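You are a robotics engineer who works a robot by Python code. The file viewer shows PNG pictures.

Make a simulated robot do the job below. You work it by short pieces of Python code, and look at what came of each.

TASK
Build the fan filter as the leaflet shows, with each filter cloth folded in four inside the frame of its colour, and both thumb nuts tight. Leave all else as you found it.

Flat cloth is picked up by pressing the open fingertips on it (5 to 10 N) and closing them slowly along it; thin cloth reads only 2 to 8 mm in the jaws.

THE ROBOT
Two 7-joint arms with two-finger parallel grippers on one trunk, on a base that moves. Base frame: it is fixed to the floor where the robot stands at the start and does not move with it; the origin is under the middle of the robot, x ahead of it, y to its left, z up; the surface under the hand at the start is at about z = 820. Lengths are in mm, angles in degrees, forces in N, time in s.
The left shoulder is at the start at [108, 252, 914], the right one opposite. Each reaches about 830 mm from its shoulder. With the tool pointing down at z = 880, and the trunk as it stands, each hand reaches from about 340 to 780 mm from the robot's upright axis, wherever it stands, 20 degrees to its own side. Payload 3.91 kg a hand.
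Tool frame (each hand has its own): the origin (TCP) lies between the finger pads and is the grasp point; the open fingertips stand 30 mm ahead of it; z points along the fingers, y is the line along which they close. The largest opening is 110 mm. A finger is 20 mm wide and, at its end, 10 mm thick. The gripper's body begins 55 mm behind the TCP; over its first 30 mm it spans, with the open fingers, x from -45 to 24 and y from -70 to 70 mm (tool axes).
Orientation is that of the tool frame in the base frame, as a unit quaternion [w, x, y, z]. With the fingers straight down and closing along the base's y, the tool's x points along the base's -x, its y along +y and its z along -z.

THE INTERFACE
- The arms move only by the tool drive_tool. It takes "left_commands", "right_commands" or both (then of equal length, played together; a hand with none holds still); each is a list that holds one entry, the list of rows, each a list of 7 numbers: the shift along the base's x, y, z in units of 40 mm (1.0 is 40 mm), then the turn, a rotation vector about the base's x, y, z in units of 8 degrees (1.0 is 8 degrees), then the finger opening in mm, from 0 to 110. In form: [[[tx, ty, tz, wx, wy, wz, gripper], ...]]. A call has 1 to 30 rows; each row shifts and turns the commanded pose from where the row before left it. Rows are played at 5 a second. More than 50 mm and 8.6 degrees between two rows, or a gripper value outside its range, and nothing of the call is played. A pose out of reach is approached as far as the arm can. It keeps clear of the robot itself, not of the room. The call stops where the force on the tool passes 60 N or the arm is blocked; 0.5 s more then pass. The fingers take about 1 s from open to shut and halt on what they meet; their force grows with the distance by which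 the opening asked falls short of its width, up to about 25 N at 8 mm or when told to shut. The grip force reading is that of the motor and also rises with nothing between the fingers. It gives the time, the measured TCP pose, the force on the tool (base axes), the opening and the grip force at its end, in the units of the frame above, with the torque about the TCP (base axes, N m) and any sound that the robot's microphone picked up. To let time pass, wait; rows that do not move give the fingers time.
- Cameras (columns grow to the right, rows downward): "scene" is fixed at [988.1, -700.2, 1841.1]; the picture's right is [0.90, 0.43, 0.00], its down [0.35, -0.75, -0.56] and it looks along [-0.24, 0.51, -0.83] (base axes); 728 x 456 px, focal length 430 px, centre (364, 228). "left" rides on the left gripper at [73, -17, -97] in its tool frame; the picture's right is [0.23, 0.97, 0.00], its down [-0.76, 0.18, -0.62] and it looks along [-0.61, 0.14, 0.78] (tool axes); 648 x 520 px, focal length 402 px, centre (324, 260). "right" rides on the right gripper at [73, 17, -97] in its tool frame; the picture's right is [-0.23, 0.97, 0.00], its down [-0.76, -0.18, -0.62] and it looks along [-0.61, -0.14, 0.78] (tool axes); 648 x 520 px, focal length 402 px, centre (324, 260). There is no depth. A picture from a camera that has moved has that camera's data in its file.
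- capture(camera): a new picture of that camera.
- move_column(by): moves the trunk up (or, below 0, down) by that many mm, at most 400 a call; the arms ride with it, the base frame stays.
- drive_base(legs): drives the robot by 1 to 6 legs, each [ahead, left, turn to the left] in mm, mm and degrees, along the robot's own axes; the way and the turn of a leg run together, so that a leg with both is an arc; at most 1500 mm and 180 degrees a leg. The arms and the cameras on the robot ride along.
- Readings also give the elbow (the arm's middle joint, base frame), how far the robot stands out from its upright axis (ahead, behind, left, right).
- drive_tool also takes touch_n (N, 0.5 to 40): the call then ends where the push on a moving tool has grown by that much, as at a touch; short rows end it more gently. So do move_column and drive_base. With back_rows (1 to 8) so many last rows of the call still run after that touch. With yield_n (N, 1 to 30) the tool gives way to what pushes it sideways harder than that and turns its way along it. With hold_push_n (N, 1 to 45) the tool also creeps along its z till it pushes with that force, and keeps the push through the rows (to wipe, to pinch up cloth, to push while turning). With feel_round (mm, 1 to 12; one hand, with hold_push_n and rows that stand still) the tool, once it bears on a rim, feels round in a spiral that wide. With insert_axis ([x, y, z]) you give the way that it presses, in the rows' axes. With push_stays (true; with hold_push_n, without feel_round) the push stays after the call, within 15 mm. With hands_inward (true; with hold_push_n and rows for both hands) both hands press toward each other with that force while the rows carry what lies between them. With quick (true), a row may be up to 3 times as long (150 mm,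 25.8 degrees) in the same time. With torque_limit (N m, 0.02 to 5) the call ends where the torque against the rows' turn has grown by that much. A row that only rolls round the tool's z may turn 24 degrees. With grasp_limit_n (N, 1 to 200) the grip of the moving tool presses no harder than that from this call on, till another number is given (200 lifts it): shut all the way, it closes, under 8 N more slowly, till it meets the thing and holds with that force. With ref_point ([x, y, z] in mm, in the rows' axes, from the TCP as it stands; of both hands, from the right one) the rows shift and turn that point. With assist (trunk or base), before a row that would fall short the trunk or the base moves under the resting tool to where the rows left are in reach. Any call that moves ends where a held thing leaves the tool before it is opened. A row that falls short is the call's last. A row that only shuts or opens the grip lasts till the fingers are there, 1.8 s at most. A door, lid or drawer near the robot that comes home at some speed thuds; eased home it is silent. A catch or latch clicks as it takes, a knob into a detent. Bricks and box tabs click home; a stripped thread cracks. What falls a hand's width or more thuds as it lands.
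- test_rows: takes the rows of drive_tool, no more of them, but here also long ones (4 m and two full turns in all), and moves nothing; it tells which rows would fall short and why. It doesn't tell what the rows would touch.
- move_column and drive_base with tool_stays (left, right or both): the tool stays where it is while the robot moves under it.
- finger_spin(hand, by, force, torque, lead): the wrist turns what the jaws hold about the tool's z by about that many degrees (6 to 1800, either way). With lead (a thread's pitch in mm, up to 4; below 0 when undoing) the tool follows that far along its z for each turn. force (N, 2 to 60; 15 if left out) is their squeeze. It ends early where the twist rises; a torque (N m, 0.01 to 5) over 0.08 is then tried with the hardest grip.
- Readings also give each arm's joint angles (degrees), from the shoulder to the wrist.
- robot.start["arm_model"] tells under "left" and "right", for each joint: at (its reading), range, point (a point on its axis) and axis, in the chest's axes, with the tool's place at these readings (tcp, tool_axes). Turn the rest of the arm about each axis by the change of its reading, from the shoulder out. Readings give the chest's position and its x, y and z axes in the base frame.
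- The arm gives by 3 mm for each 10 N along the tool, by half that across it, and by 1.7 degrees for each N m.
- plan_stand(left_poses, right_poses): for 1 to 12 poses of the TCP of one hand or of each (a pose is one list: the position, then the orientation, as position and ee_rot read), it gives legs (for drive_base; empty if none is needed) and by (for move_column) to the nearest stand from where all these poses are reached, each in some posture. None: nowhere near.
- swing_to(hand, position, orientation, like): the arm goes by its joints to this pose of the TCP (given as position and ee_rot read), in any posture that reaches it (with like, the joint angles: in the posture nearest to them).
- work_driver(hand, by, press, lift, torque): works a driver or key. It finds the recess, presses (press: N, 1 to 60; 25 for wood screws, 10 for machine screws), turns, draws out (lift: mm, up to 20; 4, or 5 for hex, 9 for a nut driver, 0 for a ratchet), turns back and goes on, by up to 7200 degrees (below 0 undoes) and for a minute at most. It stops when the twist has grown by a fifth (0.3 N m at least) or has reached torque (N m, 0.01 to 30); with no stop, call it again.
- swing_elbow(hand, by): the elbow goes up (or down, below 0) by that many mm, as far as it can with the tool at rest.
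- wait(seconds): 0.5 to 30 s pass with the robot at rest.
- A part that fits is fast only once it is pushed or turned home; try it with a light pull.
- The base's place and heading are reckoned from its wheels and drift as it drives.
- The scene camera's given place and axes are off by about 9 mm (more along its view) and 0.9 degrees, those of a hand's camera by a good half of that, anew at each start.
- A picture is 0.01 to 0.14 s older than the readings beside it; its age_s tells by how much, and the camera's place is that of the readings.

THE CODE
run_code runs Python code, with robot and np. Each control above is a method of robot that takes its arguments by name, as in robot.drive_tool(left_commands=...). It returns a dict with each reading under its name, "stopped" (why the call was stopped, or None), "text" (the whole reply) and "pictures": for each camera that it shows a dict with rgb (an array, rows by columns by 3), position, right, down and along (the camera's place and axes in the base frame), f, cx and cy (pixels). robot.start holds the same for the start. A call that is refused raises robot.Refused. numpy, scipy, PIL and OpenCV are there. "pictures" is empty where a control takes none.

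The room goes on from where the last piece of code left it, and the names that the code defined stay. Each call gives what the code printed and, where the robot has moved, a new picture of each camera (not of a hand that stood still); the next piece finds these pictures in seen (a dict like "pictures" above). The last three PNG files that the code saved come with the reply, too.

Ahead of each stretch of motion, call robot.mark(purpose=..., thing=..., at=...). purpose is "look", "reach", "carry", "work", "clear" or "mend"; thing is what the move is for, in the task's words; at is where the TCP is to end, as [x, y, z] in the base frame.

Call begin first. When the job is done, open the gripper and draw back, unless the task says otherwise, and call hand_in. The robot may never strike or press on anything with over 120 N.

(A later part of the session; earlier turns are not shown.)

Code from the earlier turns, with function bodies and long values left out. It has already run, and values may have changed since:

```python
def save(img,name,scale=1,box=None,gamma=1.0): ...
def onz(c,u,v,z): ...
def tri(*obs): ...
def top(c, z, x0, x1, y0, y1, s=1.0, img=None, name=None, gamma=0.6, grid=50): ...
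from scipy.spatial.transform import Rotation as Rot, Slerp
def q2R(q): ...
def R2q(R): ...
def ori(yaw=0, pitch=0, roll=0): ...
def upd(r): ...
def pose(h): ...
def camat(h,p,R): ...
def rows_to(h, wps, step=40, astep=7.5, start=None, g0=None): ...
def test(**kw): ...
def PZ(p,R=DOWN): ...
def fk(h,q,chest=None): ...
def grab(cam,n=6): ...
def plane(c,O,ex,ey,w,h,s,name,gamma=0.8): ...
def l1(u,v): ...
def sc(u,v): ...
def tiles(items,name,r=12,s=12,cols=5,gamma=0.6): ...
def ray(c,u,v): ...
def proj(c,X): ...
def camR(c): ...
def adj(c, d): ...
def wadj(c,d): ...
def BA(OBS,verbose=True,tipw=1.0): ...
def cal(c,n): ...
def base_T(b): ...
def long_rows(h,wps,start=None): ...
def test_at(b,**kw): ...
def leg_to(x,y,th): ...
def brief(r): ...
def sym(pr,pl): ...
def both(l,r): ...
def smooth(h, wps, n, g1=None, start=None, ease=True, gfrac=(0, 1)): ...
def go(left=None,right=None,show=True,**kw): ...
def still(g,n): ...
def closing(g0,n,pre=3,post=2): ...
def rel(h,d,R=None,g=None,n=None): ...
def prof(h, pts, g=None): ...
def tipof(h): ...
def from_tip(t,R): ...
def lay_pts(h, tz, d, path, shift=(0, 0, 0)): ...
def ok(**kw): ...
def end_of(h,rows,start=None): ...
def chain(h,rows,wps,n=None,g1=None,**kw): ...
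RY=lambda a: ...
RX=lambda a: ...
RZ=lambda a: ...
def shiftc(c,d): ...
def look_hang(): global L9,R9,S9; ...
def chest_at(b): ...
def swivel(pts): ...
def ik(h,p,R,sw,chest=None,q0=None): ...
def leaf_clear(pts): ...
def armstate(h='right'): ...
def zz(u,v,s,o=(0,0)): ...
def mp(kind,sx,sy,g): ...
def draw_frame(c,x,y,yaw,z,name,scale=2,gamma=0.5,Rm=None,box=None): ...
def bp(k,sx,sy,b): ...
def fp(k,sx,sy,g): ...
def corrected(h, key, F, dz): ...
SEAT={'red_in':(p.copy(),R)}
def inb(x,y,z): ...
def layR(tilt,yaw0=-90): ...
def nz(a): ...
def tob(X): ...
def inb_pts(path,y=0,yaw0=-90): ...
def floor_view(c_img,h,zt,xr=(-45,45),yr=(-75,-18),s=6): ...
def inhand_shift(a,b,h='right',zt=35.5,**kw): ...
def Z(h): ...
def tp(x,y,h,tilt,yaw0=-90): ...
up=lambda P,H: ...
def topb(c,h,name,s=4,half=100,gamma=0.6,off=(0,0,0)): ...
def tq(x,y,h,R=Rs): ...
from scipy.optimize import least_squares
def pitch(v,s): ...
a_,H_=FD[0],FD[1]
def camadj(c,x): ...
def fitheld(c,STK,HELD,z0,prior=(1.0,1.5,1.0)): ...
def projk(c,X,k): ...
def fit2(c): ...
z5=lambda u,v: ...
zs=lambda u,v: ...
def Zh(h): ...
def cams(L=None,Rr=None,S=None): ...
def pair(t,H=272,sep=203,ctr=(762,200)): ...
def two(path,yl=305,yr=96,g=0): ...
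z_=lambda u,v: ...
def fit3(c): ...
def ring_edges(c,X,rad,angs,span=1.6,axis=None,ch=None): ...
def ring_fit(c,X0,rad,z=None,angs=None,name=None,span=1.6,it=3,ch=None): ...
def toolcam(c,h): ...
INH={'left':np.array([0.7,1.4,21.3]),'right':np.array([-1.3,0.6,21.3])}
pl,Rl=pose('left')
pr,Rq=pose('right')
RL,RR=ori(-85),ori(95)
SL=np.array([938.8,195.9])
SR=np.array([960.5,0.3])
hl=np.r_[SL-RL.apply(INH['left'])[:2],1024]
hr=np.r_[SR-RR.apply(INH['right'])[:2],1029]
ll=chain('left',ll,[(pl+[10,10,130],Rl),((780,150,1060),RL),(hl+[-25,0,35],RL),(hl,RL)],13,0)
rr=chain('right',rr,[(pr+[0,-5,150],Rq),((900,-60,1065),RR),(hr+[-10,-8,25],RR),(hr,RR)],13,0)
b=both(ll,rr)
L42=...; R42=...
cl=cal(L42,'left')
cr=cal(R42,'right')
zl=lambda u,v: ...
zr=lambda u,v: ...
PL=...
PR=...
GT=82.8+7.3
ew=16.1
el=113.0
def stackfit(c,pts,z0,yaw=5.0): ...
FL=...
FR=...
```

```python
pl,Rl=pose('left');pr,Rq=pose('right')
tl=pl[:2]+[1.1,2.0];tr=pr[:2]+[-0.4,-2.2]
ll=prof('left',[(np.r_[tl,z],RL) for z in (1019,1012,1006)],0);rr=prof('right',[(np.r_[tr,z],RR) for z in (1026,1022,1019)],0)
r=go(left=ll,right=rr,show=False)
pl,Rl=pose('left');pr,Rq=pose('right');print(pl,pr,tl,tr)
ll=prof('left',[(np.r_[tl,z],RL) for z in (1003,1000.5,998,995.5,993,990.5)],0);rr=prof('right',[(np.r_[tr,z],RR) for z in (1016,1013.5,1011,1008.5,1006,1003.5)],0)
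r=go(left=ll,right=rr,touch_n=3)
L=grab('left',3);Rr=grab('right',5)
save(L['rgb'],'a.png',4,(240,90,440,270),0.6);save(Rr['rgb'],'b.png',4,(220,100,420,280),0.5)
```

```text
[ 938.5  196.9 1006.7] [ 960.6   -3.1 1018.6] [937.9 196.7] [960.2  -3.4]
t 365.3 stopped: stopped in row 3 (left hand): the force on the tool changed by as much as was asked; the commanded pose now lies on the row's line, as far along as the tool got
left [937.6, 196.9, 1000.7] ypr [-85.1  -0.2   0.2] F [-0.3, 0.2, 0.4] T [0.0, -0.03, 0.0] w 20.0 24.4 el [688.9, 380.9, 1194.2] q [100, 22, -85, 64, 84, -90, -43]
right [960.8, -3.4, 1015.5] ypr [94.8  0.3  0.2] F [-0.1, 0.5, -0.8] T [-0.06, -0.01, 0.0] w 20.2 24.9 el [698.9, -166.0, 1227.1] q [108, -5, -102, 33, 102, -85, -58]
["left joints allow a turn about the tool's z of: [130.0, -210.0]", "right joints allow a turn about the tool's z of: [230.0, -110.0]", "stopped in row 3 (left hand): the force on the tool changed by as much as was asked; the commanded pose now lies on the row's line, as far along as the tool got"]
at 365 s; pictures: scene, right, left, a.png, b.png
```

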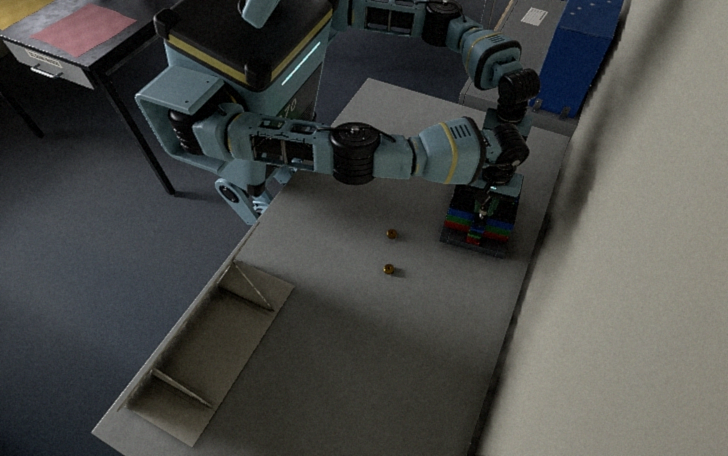

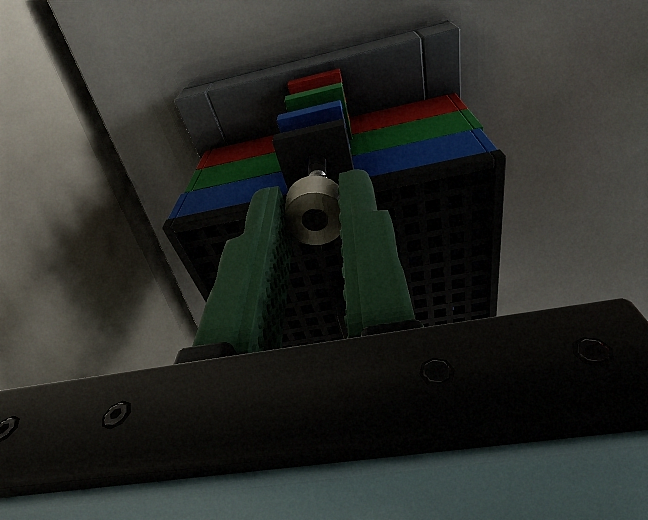

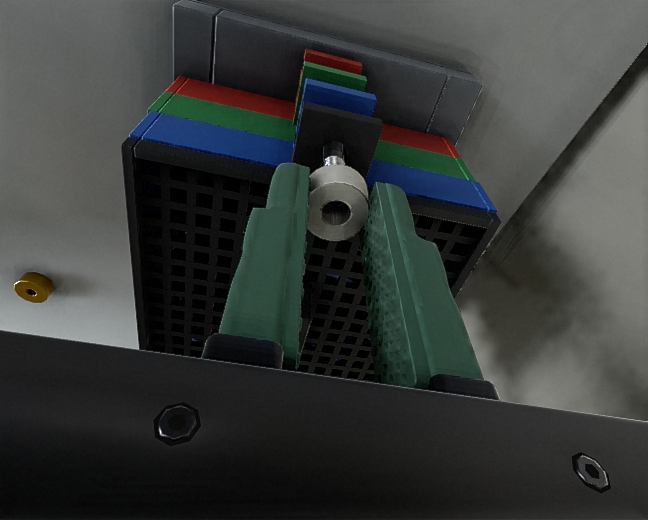

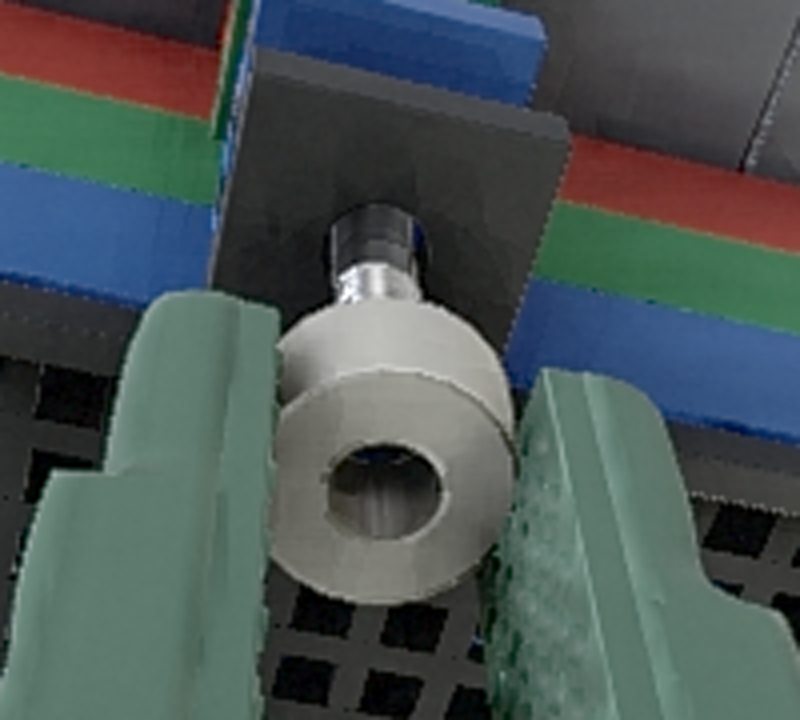

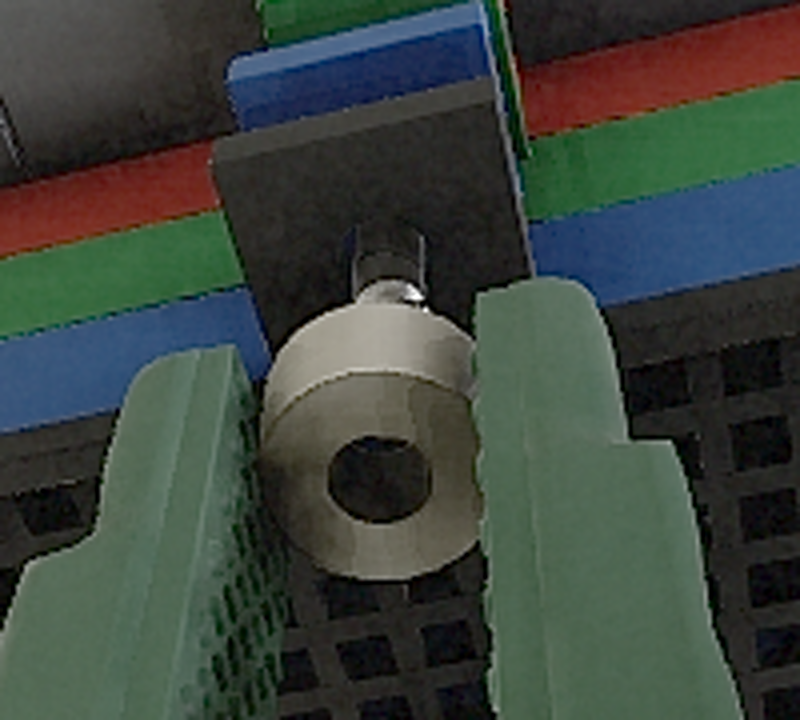

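```python
r=go(left=still(0,3),hold_push_n=7,feel_round=3)
print(r['text'][-500:])
L=grab('left',3);save(L['rgb'],'a.png',4,(240,90,440,270),0.6)
```

```text
t 370.6 stopped: stopped in row 3 (left hand): it sank and bears again, or is held from two sides; the commanded pose is now the measured one
left [937.3, 197.2, 969.7] ypr [-85.1  -0.2   0.2] F [-0.2, 0.0, 0.3] T [-0.01, -0.03, 0.01] w 19.8 24.7 el [687.9, 378.9, 1177.0] q [97, 22, -85, 64, 82, -88, -43]
right [960.4, -3.3, 1014.9] ypr [94.8  0.3  0.1] F [-0.2, -0.2, -0.3] T [0.04, -0.02, 0.01] w 20.2 25.0 el [700.0, -167.2, 1226.9] q [108, -4, -102, 34, 102, -85, -57]
['left_mean force: [-0.2, 0.86, 3.84]', 'right_mean force: [0.02, 0.18, -0.36]', "left joints allow a turn about the tool's z of: [120.0, -220.0]", 'the left tool went since the first touch: [-0.4, 0.2, -11.8]', 'stopped in row 3 (left hand): it sank and bears again, or is held from two sides; the commanded pose is now the measured one']
ft joints allow a turn about the tool's z of: [120.0, -220.0]
the left tool went since the first touch: [-0.4, 0.2, -11.8]
trunk travel left (down, up): [-477.0, 38.0]
robot x, y, heading: [338.2, 28.3, -0.4]
stands out: [680.0, 280.0, 420.0, 310.0]
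chest position: [351.5, 30.7, 1228.2]
chest axes: [[0.9618, -0.0026, -0.2738], [0.0027, 1.0, 0.0], [0.2738, -0.0007, 0.9618]]
stopped in row 3 (left hand): it sank and bears again, or is held from two sides; the commanded pose is now the measured one
at 371 s; pictures: scene, left, a.png
```

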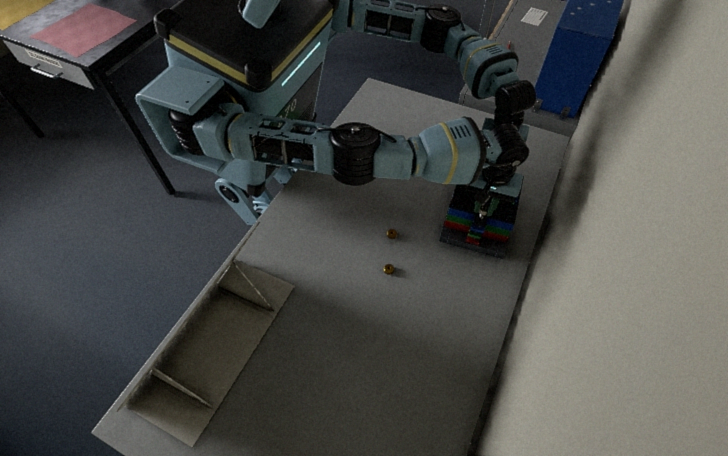

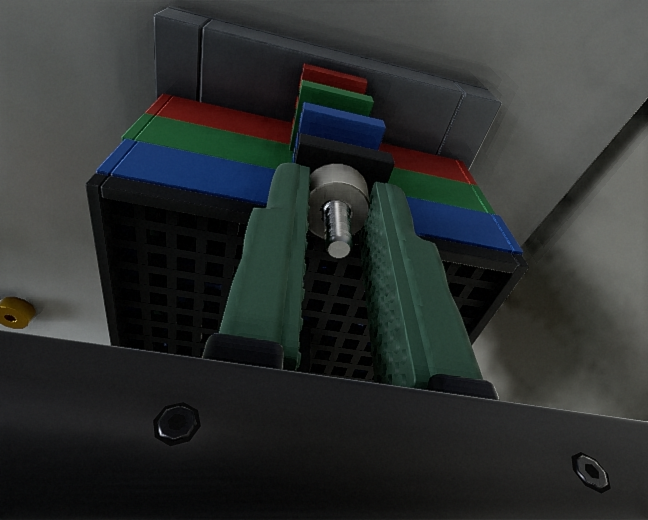

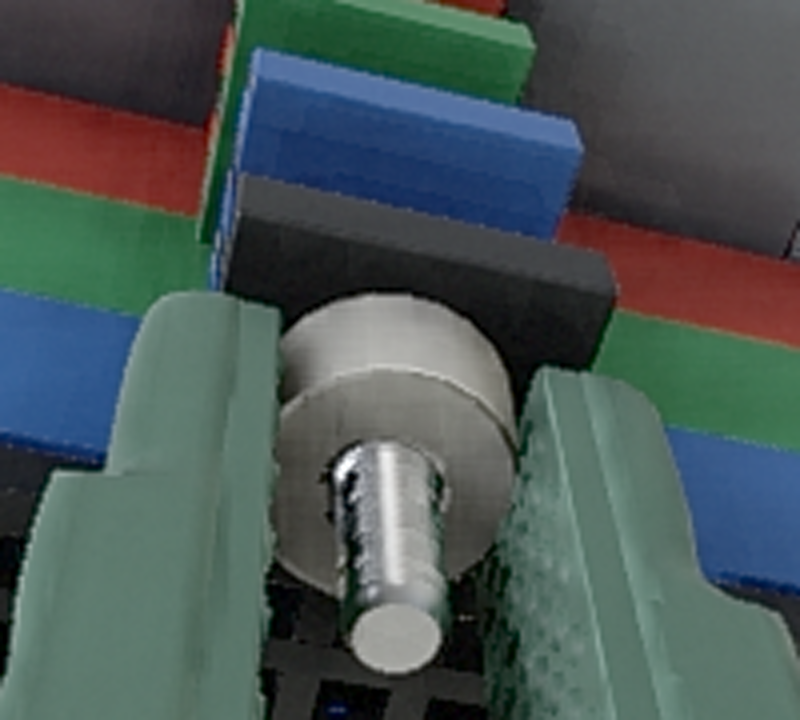

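```python
SEAT['spL']=pose('left');L43=L
robot.mark(purpose='carry',thing='spacer',at=[960.4,-3.3,981])
r=go(right=still(0,3),hold_push_n=7,feel_round=3)
Rr=grab('right',5);R43=Rr;save(Rr['rgb'],'a.png',4,(220,100,420,280),0.5)
```

```text
t 378.6 stopped: stopped in row 3 (right hand): it sank and bears again, or is held from two sides; the commanded pose is now the measured one
left [937.6, 197.5, 969.6] ypr [-85.1  -0.2   0.2] F [-0.8, -0.2, 1.6] T [0.02, -0.06, 0.0] w 19.8 25.0 el [687.9, 377.9, 1176.0] q [97, 22, -85, 64, 82, -88, -43]
right [960.5, -0.3, 980.2] ypr [94.8 -0.3 -0.5] F [0.1, 0.4, -0.8] T [-0.05, 0.01, -0.01] w 19.6 25.1 el [697.9, -159.9, 1206.1] q [104, -6, -102, 32, 98, -82, -58]
['left_mean force: [-0.21, 0.06, 0.75]', 'right_mean force: [0.24, -0.39, 4.18]', "right joints allow a turn about the tool's z of: [230.0, -110.0]", 'the right tool went since the first touch: [-0.3, 3.2, -31.9]', 'stopped in row 3 (right hand): it sank and bears again, or is held from two sides; the commanded pose is now the measured one']
at 379 s; pictures: scene, right, a.png
```

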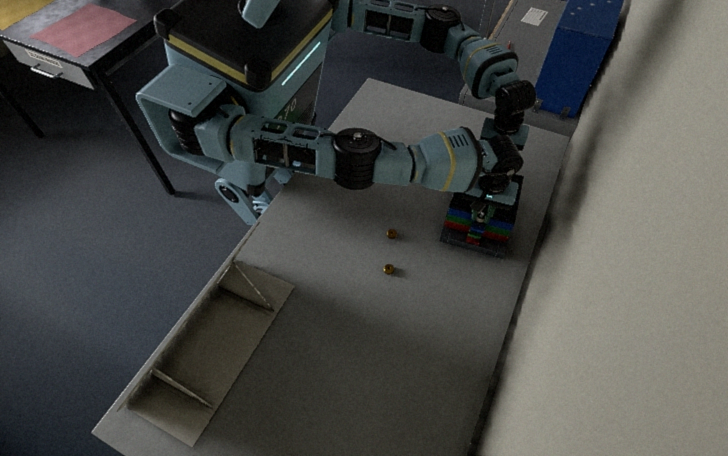

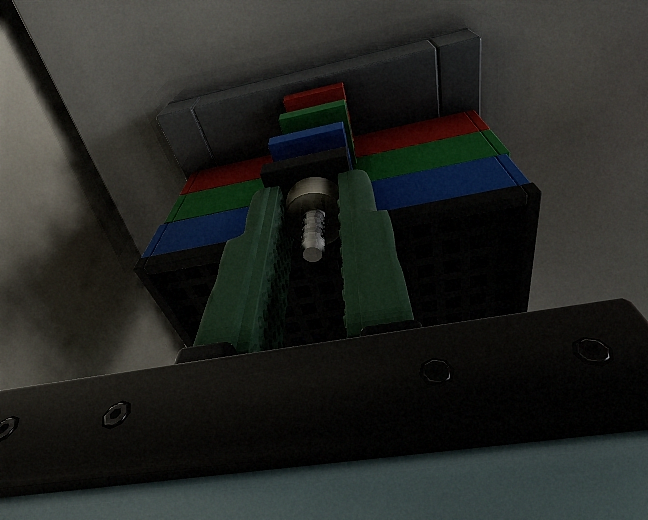

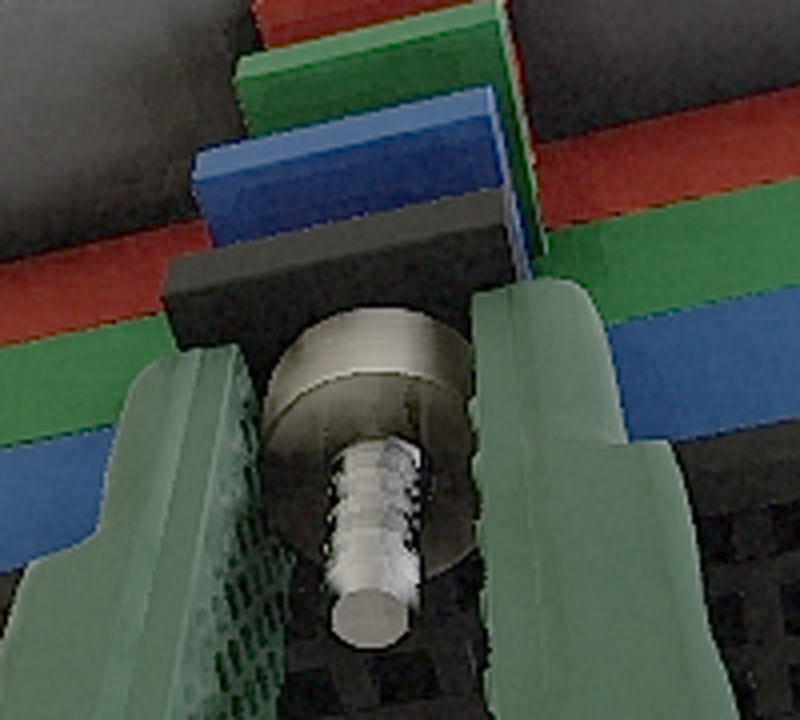

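```python
SEAT['spR']=pose('right');p,R=pose('right')
rr=prof('right',[(p,R,28),(p+[0,0,3],R,34),(p+[0,-3,18],R,36)])
rr=chain('right',rr,[(p+[-5,-50,55],R),((830,-165,1010),ori(91)),((788,-172,965),ori(90)),((788,-172,912),ori(90))],11,48)
if ok(right=rr):
    robot.mark(purpose='reach',thing='thumb nut',at=[788,-168,857])
    r=go(right=rr)
    Rr=grab('right',6);R44=Rr;cr=cal(Rr,'right')
    save(Rr['rgb'],'a.png',1.6,None,0.5);top(cr,836,760,820,-200,-140,12,None,'b.png',0.5,10)
```

```text
t 382.1 stopped: None
left [937.8, 197.5, 969.6] ypr [-85.1  -0.2   0.2] F [0.2, 0.3, 0.8] T [-0.06, 0.01, 0.01] w 19.6 25.4 el [688.1, 378.2, 1177.0] q [97, 22, -85, 63, 82, -87, -44]
right [787.4, -172.8, 911.6] ypr [90.   0.3  0. ] F [-0.2, -0.1, -0.3] T [0.02, -0.02, 0.0] w 47.0 0.1 el [637.1, -421.1, 1210.0] q [105, 41, -111, 105, 84, -70, -25]
["right joints allow a turn about the tool's z of: [200.0, -140.0]"]
at 382 s; pictures: scene, right, a.png, b.png
```

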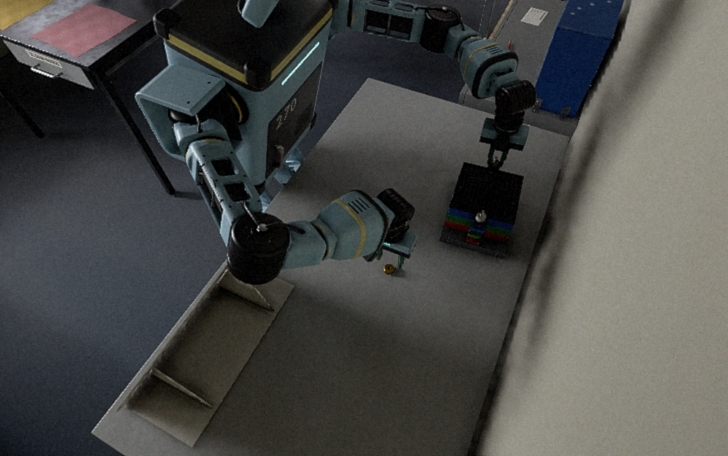

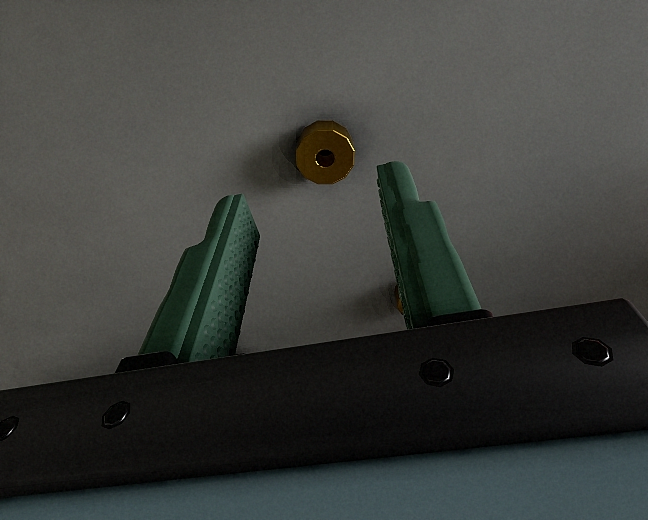

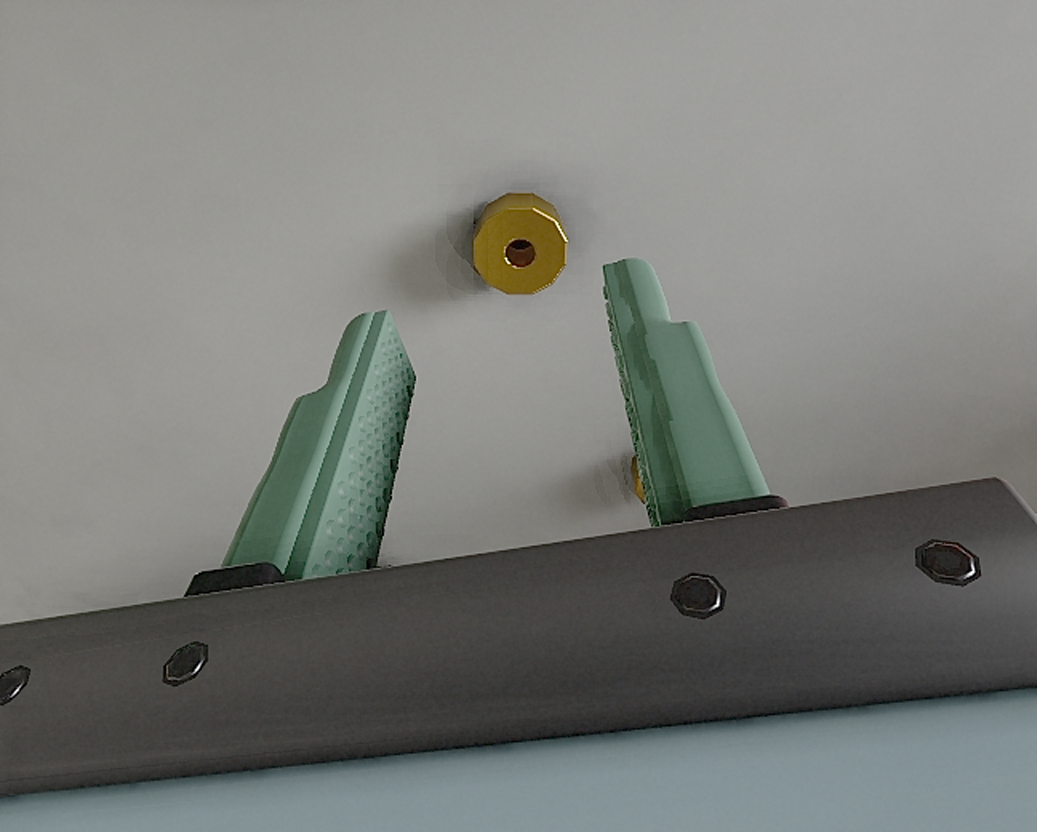

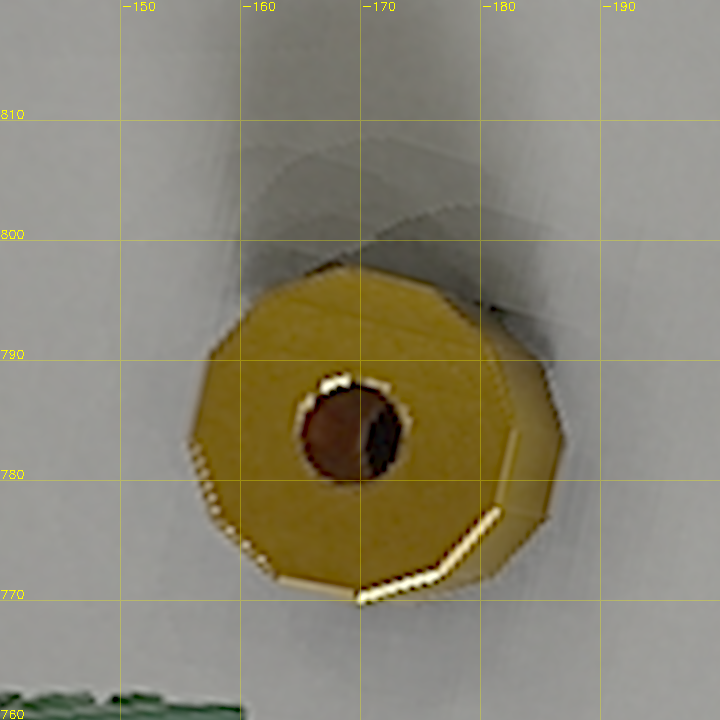

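```python
Rn=ori(79)
rr=smooth('right',[((784.2,-168.6,890),Rn),((784.2,-168.6,855.5),Rn)],5,38)
if ok(right=rr):
    r=go(right=rr,show=False);print(r['right_position'],r['right_ft_force'])
    Rr=grab('right',5);ct=toolcam(cal(Rr,'right'),'right')
    print(ring_fit(ct,(0,0,-21),13.3,-21,span=2.2,name='b.png',ch=(1,0,0)),ring_fit(ct,(0,0,-21),4.2,-21,ch=(0,1,0)))
    save(Rr['rgb'],'a.png',4,(220,110,420,290),0.5)
```

```text
[784.8, -168.0, 855.5] [0.0, 0.3, -0.2]
(array([ -0.05,   0.45, -21.  ]), 13.52, 0.19) (array([  0.03,   0.22, -21.  ]), 4.2, 0.05)
at 383 s; pictures: scene, right, b.png, a.png
```

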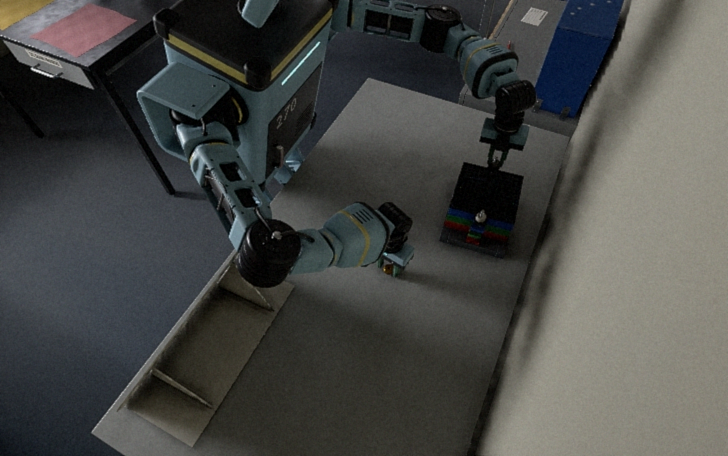

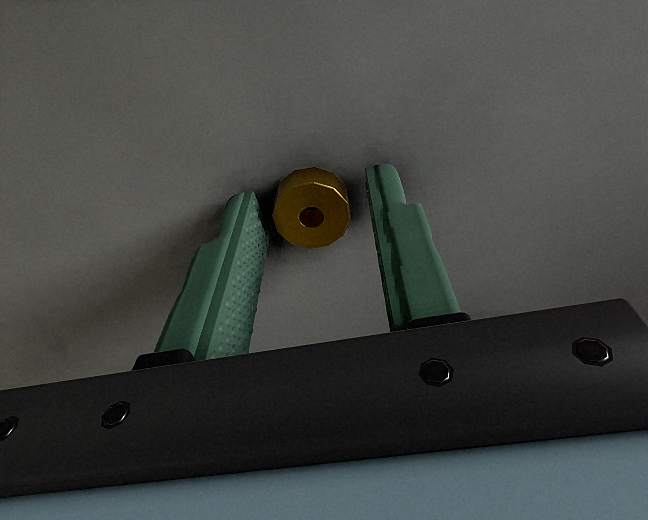

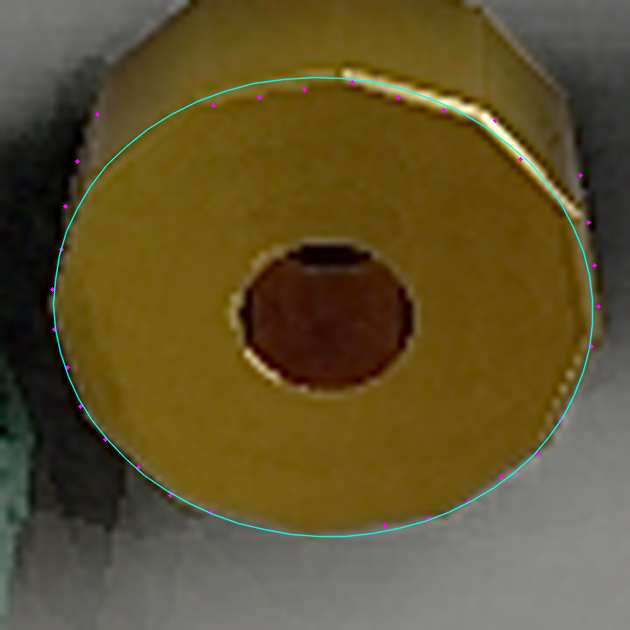

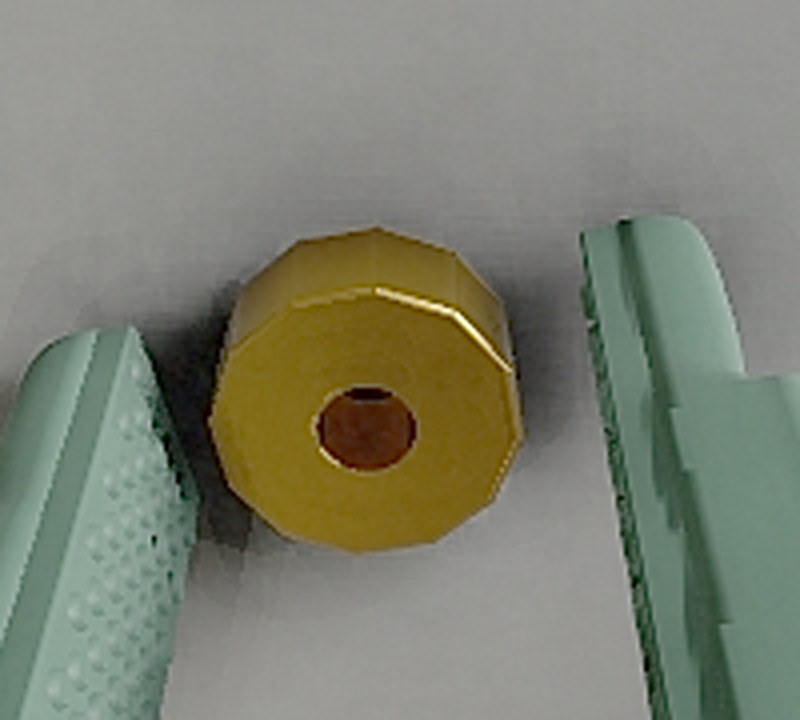

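```python
r=go(right=still(0,1),show=False);print('w',r['right_grip_width'],r['right_grip_force'])
Rr=grab('right',5);ct=toolcam(cal(Rr,'right'),'right');f=ring_fit(ct,(0,0,-21),4.2,-21.5,ch=(0,1,0));print(f)
NR=np.array([f[0][0],-f[0][1],21.5])
STUD_R=SEAT['spR'][0]+SEAT['spR'][1].apply([-1.3,0.3,21.3]);STUD_L=np.array([937.6,197.4,969.7])+SEAT['spL'][1].apply([0.66,1.24,21.3]);print(STUD_R,STUD_L)
p,R=pose('right');hr=np.r_[STUD_R[:2]-RR.apply(NR)[:2],1021]
rr=prof('right',[(p+[0,0,5],R),(p+[0,0,20],R)],0)
rr=chain('right',rr,[(p+[10,0,140],R),((890,-90,1065),RR),(hr+[-8,-10,35],RR),(hr,RR)],12,0)
if ok(right=rr):
    robot.mark(purpose='carry',thing='thumb nut',at=list(map(float,hr-[0,0,10])))
    r=go(right=rr)
    Rr=grab('right',6);R45=Rr;save(Rr['rgb'],'a.png',4,(220,90,420,290),0.5)
    Lx=grab('left',8);save(Lx['rgb'],'b.png',12,(315,190,365,265),0.7)
```

```text
w 26.3 25.2
(array([ -1.28,  -0.63, -21.5 ]), 4.29, 0.03)
[960.27831341   0.85759646 958.89082767] [938.83608676 198.22718335 948.40560972]
t 387.1 stopped: None
left [938.1, 197.7, 969.7] ypr [-85.1  -0.2   0.2] F [-0.1, 0.7, 0.7] T [-0.07, 0.0, 0.0] w 19.6 24.6 el [688.0, 379.1, 1177.0] q [97, 22, -85, 64, 82, -88, -43]
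right [960.5, 0.1, 1021.4] ypr [94.9  0.2 -0.2] F [0.0, 0.3, -0.9] T [-0.04, 0.0, 0.01] w 26.3 25.2 el [699.0, -165.0, 1226.0] q [107, -5, -98, 33, 98, -86, -57]
["right joints allow a turn about the tool's z of: [230.0, -110.0]"]
at 387 s; pictures: scene, right, a.png, b.png
```

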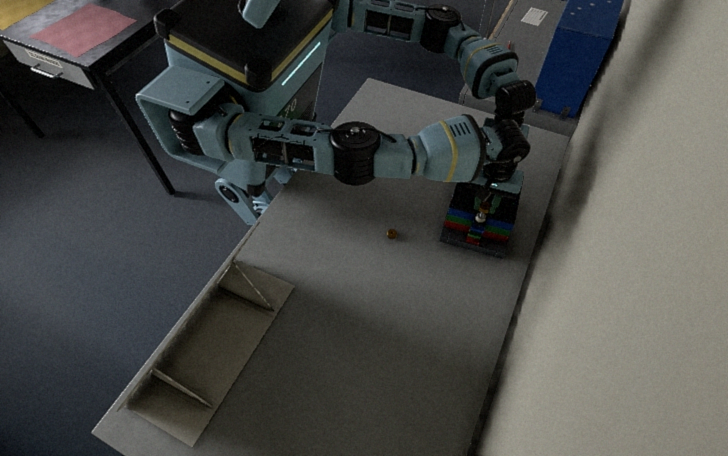

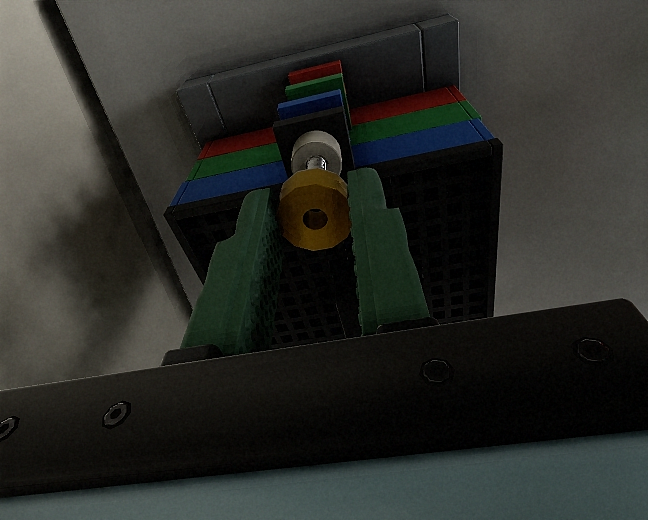

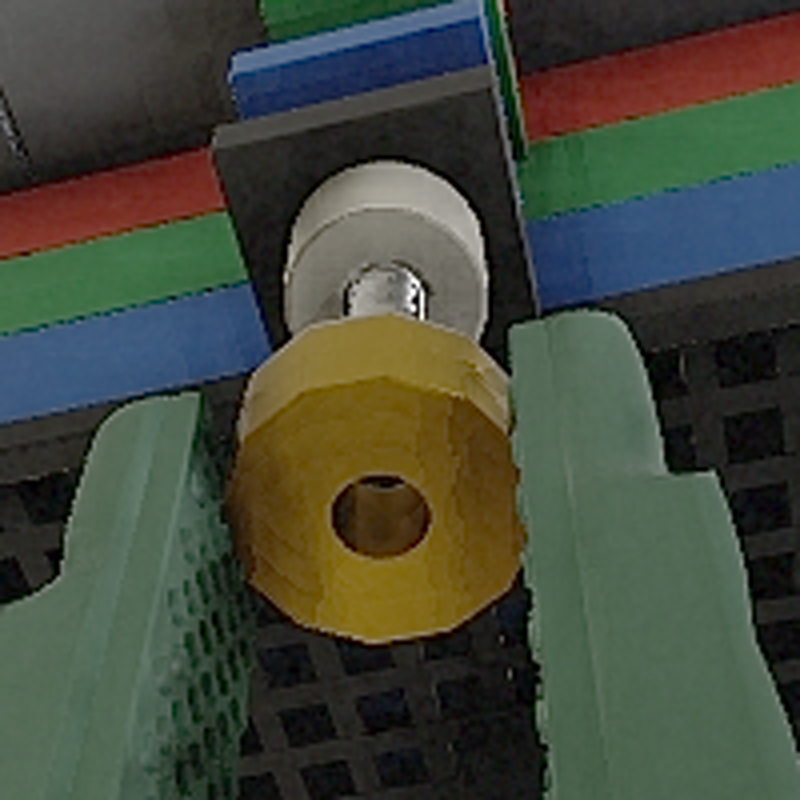

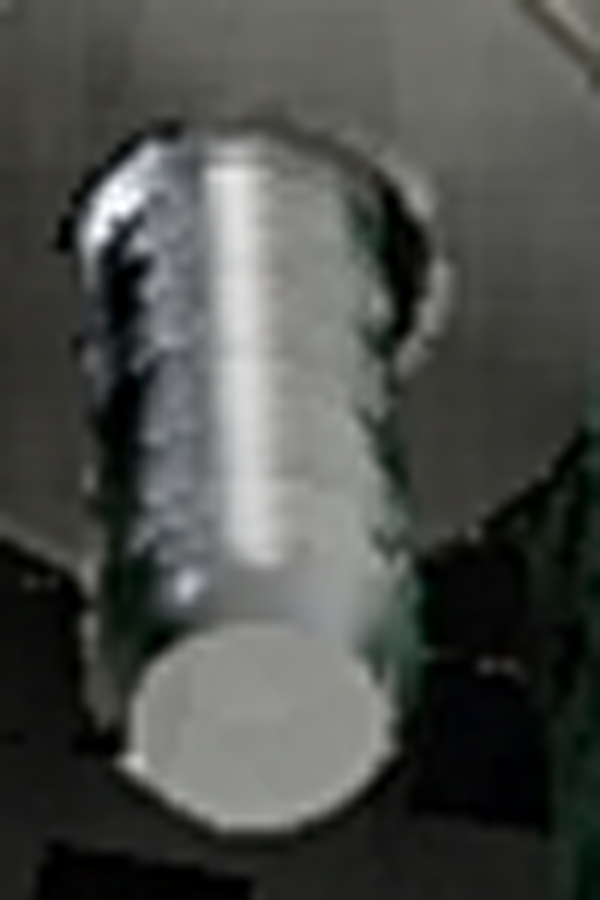

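```python
p,R=pose('right')
r=go(right=prof('right',[(np.r_[hr[:2],z],RR) for z in(1017,1014.5)],0),show=False)
r=go(right=still(0,3),hold_push_n=6,feel_round=2)
Rr=grab('right',6);R46=Rr;save(Rr['rgb'],'a.png',4,(220,90,420,290),0.5)
S=grab('scene',8);save(S['rgb'],'b.png',14,(455,180,515,250),0.5)
```

```text
t 392.8 stopped: stopped in row 3 (right hand): it sank and bears again, or is held from two sides; the commanded pose is now the measured one
left [938.0, 197.5, 969.7] ypr [-85.1  -0.2   0.2] F [0.0, 0.2, 0.6] T [-0.04, 0.0, -0.01] w 19.6 25.4 el [687.9, 379.1, 1176.0] q [97, 22, -85, 64, 82, -88, -43]
right [960.2, -1.1, 995.6] ypr [93.4  0.4 -0.6] F [0.2, 0.9, 0.2] T [0.02, -0.02, -0.11] w 25.6 25.1 el [700.0, -170.0, 1211.2] q [105, -4, -98, 35, 95, -84, -55]
['left_mean force: [-0.11, 0.23, 1.02]', 'right_mean force: [-1.2, 0.01, 2.78]', "right joints allow a turn about the tool's z of: [230.0, -110.0]", 'the right tool went since the first touch: [-0.3, -0.2, -0.5]', 'stopped in row 3 (right hand): it sank and bears again, or is held from two sides; the commanded pose is now the measured one']
at 393 s; pictures: scene, right, a.png, b.png
```

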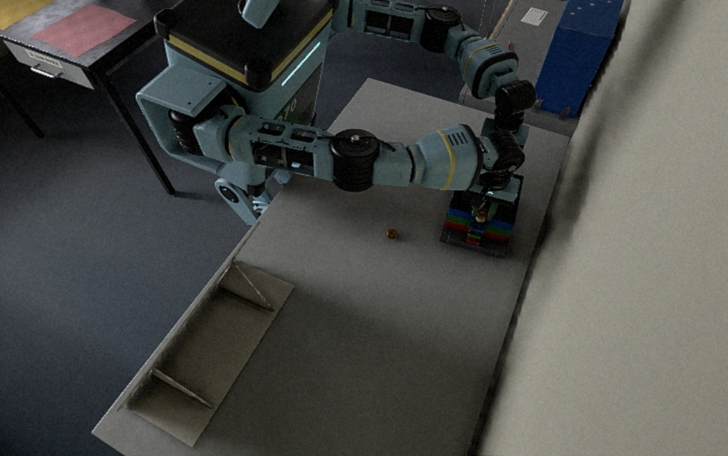

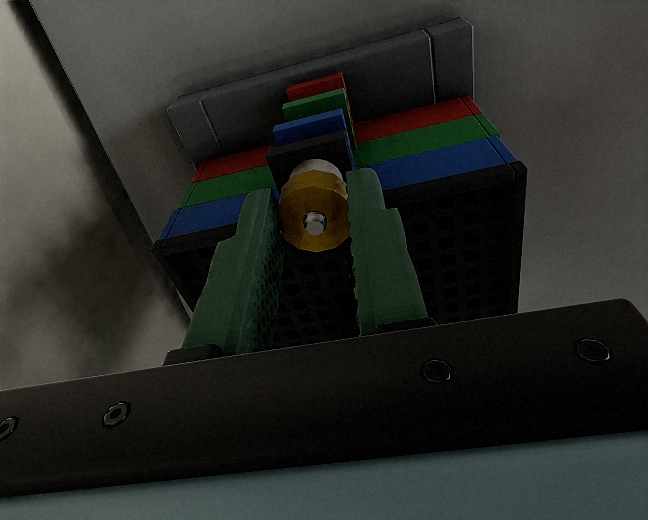

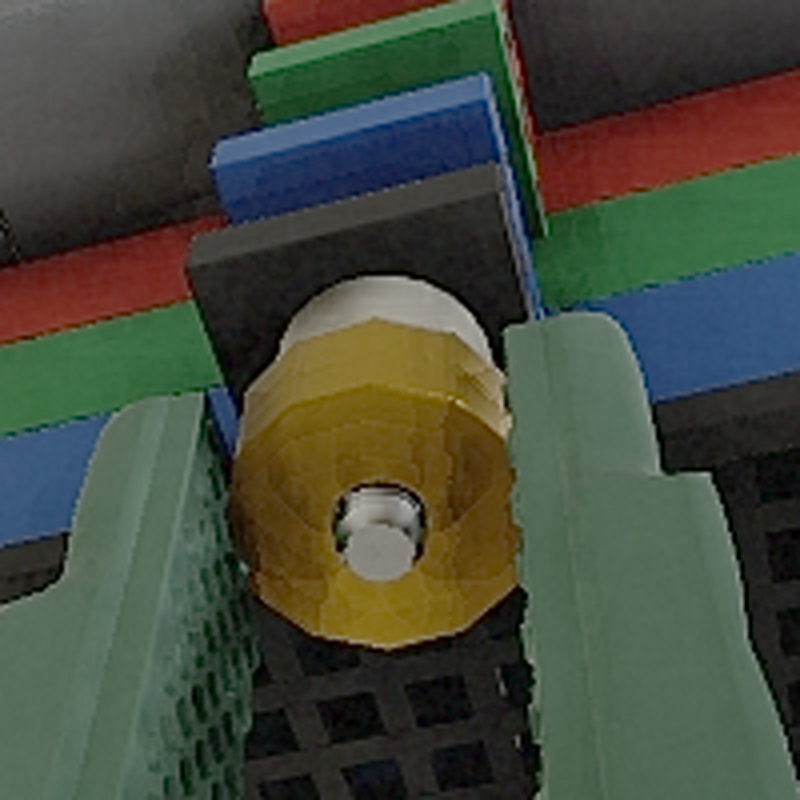

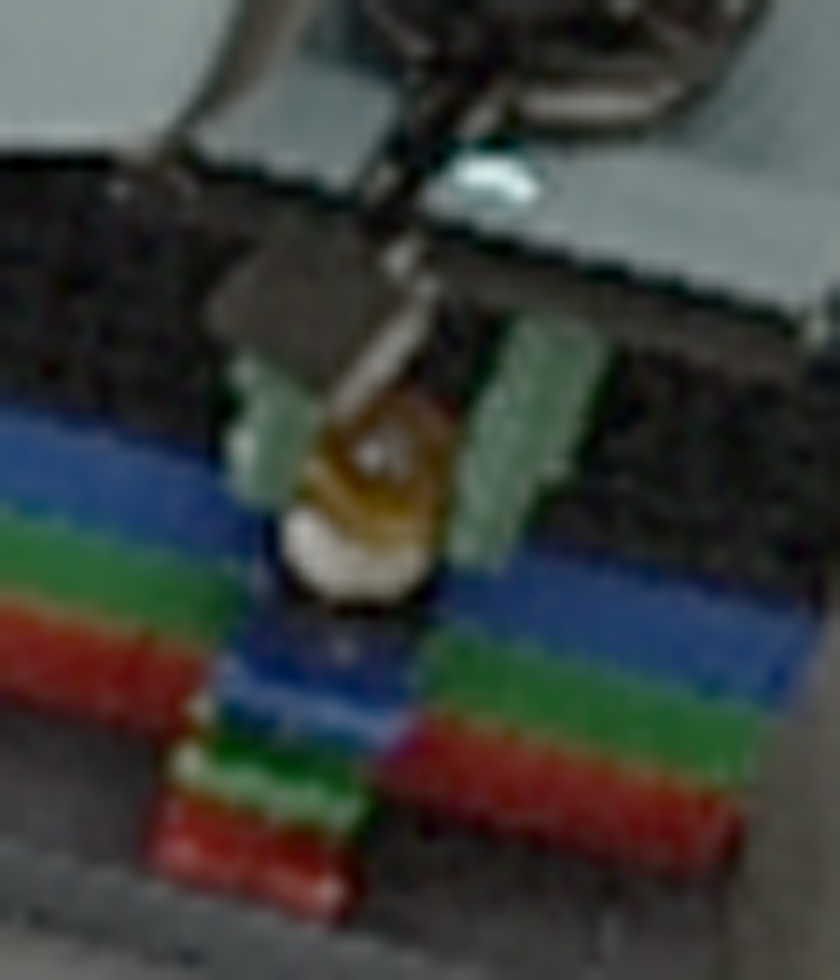

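```python
ct=toolcam(cal(R46,'right'),'right')
f=ring_fit(ct,(-1.5,-0.6,-21.5),4.3,-21.5,angs=np.arange(-100,101,10),ch=(1,0,0),span=0.8,name='a.png');print(f)
print('tip',onz(ct,*zz(379,552,4,(220,90)),-16.5))
p,R=pose('right');dx=f[0][0]
tgt=p+R.apply([dx,0,21.5])-ori(93.4).apply([0,0,21.5]);print(tgt)
robot.mark(purpose='work',thing='thumb nut',at=list(map(float,tgt-[0,0,4])))
r=go(right=prof('right',[(p,R,33),(tgt,ori(93.4),33)]),show=False)
r=upd(robot.finger_spin(hand='right',by=720,lead=1.25,force=15));brief(r)
print(r['text'][-700:])
Rr=grab('right',6);R47=Rr;save(Rr['rgb'],'b.png',4,(220,90,420,290),0.5)
S=grab('scene',8);save(S['rgb'],'c.png',14,(455,180,515,250),0.5)
```

```text
(array([ -1.89,  -0.02, -21.5 ]), 3.98, 0.2)
tip [ -1.44610217  -0.38812261 -16.5       ]
[960.29592335   0.94484925 995.61438876]
t 419.9 stopped: None
left [937.7, 197.6, 969.7] ypr [-85.1  -0.2   0.2] F [-0.3, 0.5, 0.5] T [-0.05, -0.04, 0.0] w 19.6 24.4 el [688.0, 378.0, 1176.9] q [97, 22, -85, 64, 82, -88, -44]
right [959.8, 1.1, 993.0] ypr [-87.1  -0.3   0.2] F [-2.0, 3.2, -0.1] T [-0.4, -0.31, 0.05] w 40.5 0.0 el [682.0, -132.0, 1147.1] q [88, -13, -31, 33, 26, -101, 115]
['left_mean force: [-0.13, 0.22, 0.21]', 'right_mean force: [-2.25, 2.84, -0.57]', 'fingers rolled: 720.0', 'strokes: 5']
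 22.0, -85.4, 63.5, 81.9, -87.5, -43.5]
left_elbow: [688.0, 378.0, 1176.9]
right_position: [959.8, 1.1, 993.0]
right_ee_rot: [-0.001, 0.689, 0.725, 0.003]
right_ft_force: [-2.0, 3.2, -0.1]
right_mean force: [-2.25, 2.84, -0.57]
right_ft_torque: [-0.4, -0.31, 0.05]
right_grip_width: 40.5
right_grip_force: 0.0
right_joint angles: [87.5, -13.2, -30.7, 32.6, 25.8, -101.4, 114.9]
right_elbow: [682.0, -132.0, 1147.1]
trunk travel left (down, up): [-477.0, 38.0]
robot x, y, heading: [338.2, 28.3, -0.4]
stands out: [680.0, 280.0, 420.0, 320.0]
chest position: [351.1, 30.5, 1228.7]
chest axes: [[0.9623, -0.0026, -0.2719], [0.0027, 1.0, 0.0], [0.2719, -0.0008, 0.9623]]
fingers rolled: 720.0
strokes: 5
at 420 s; pictures: scene, right, a.png, b.png, c.png
```

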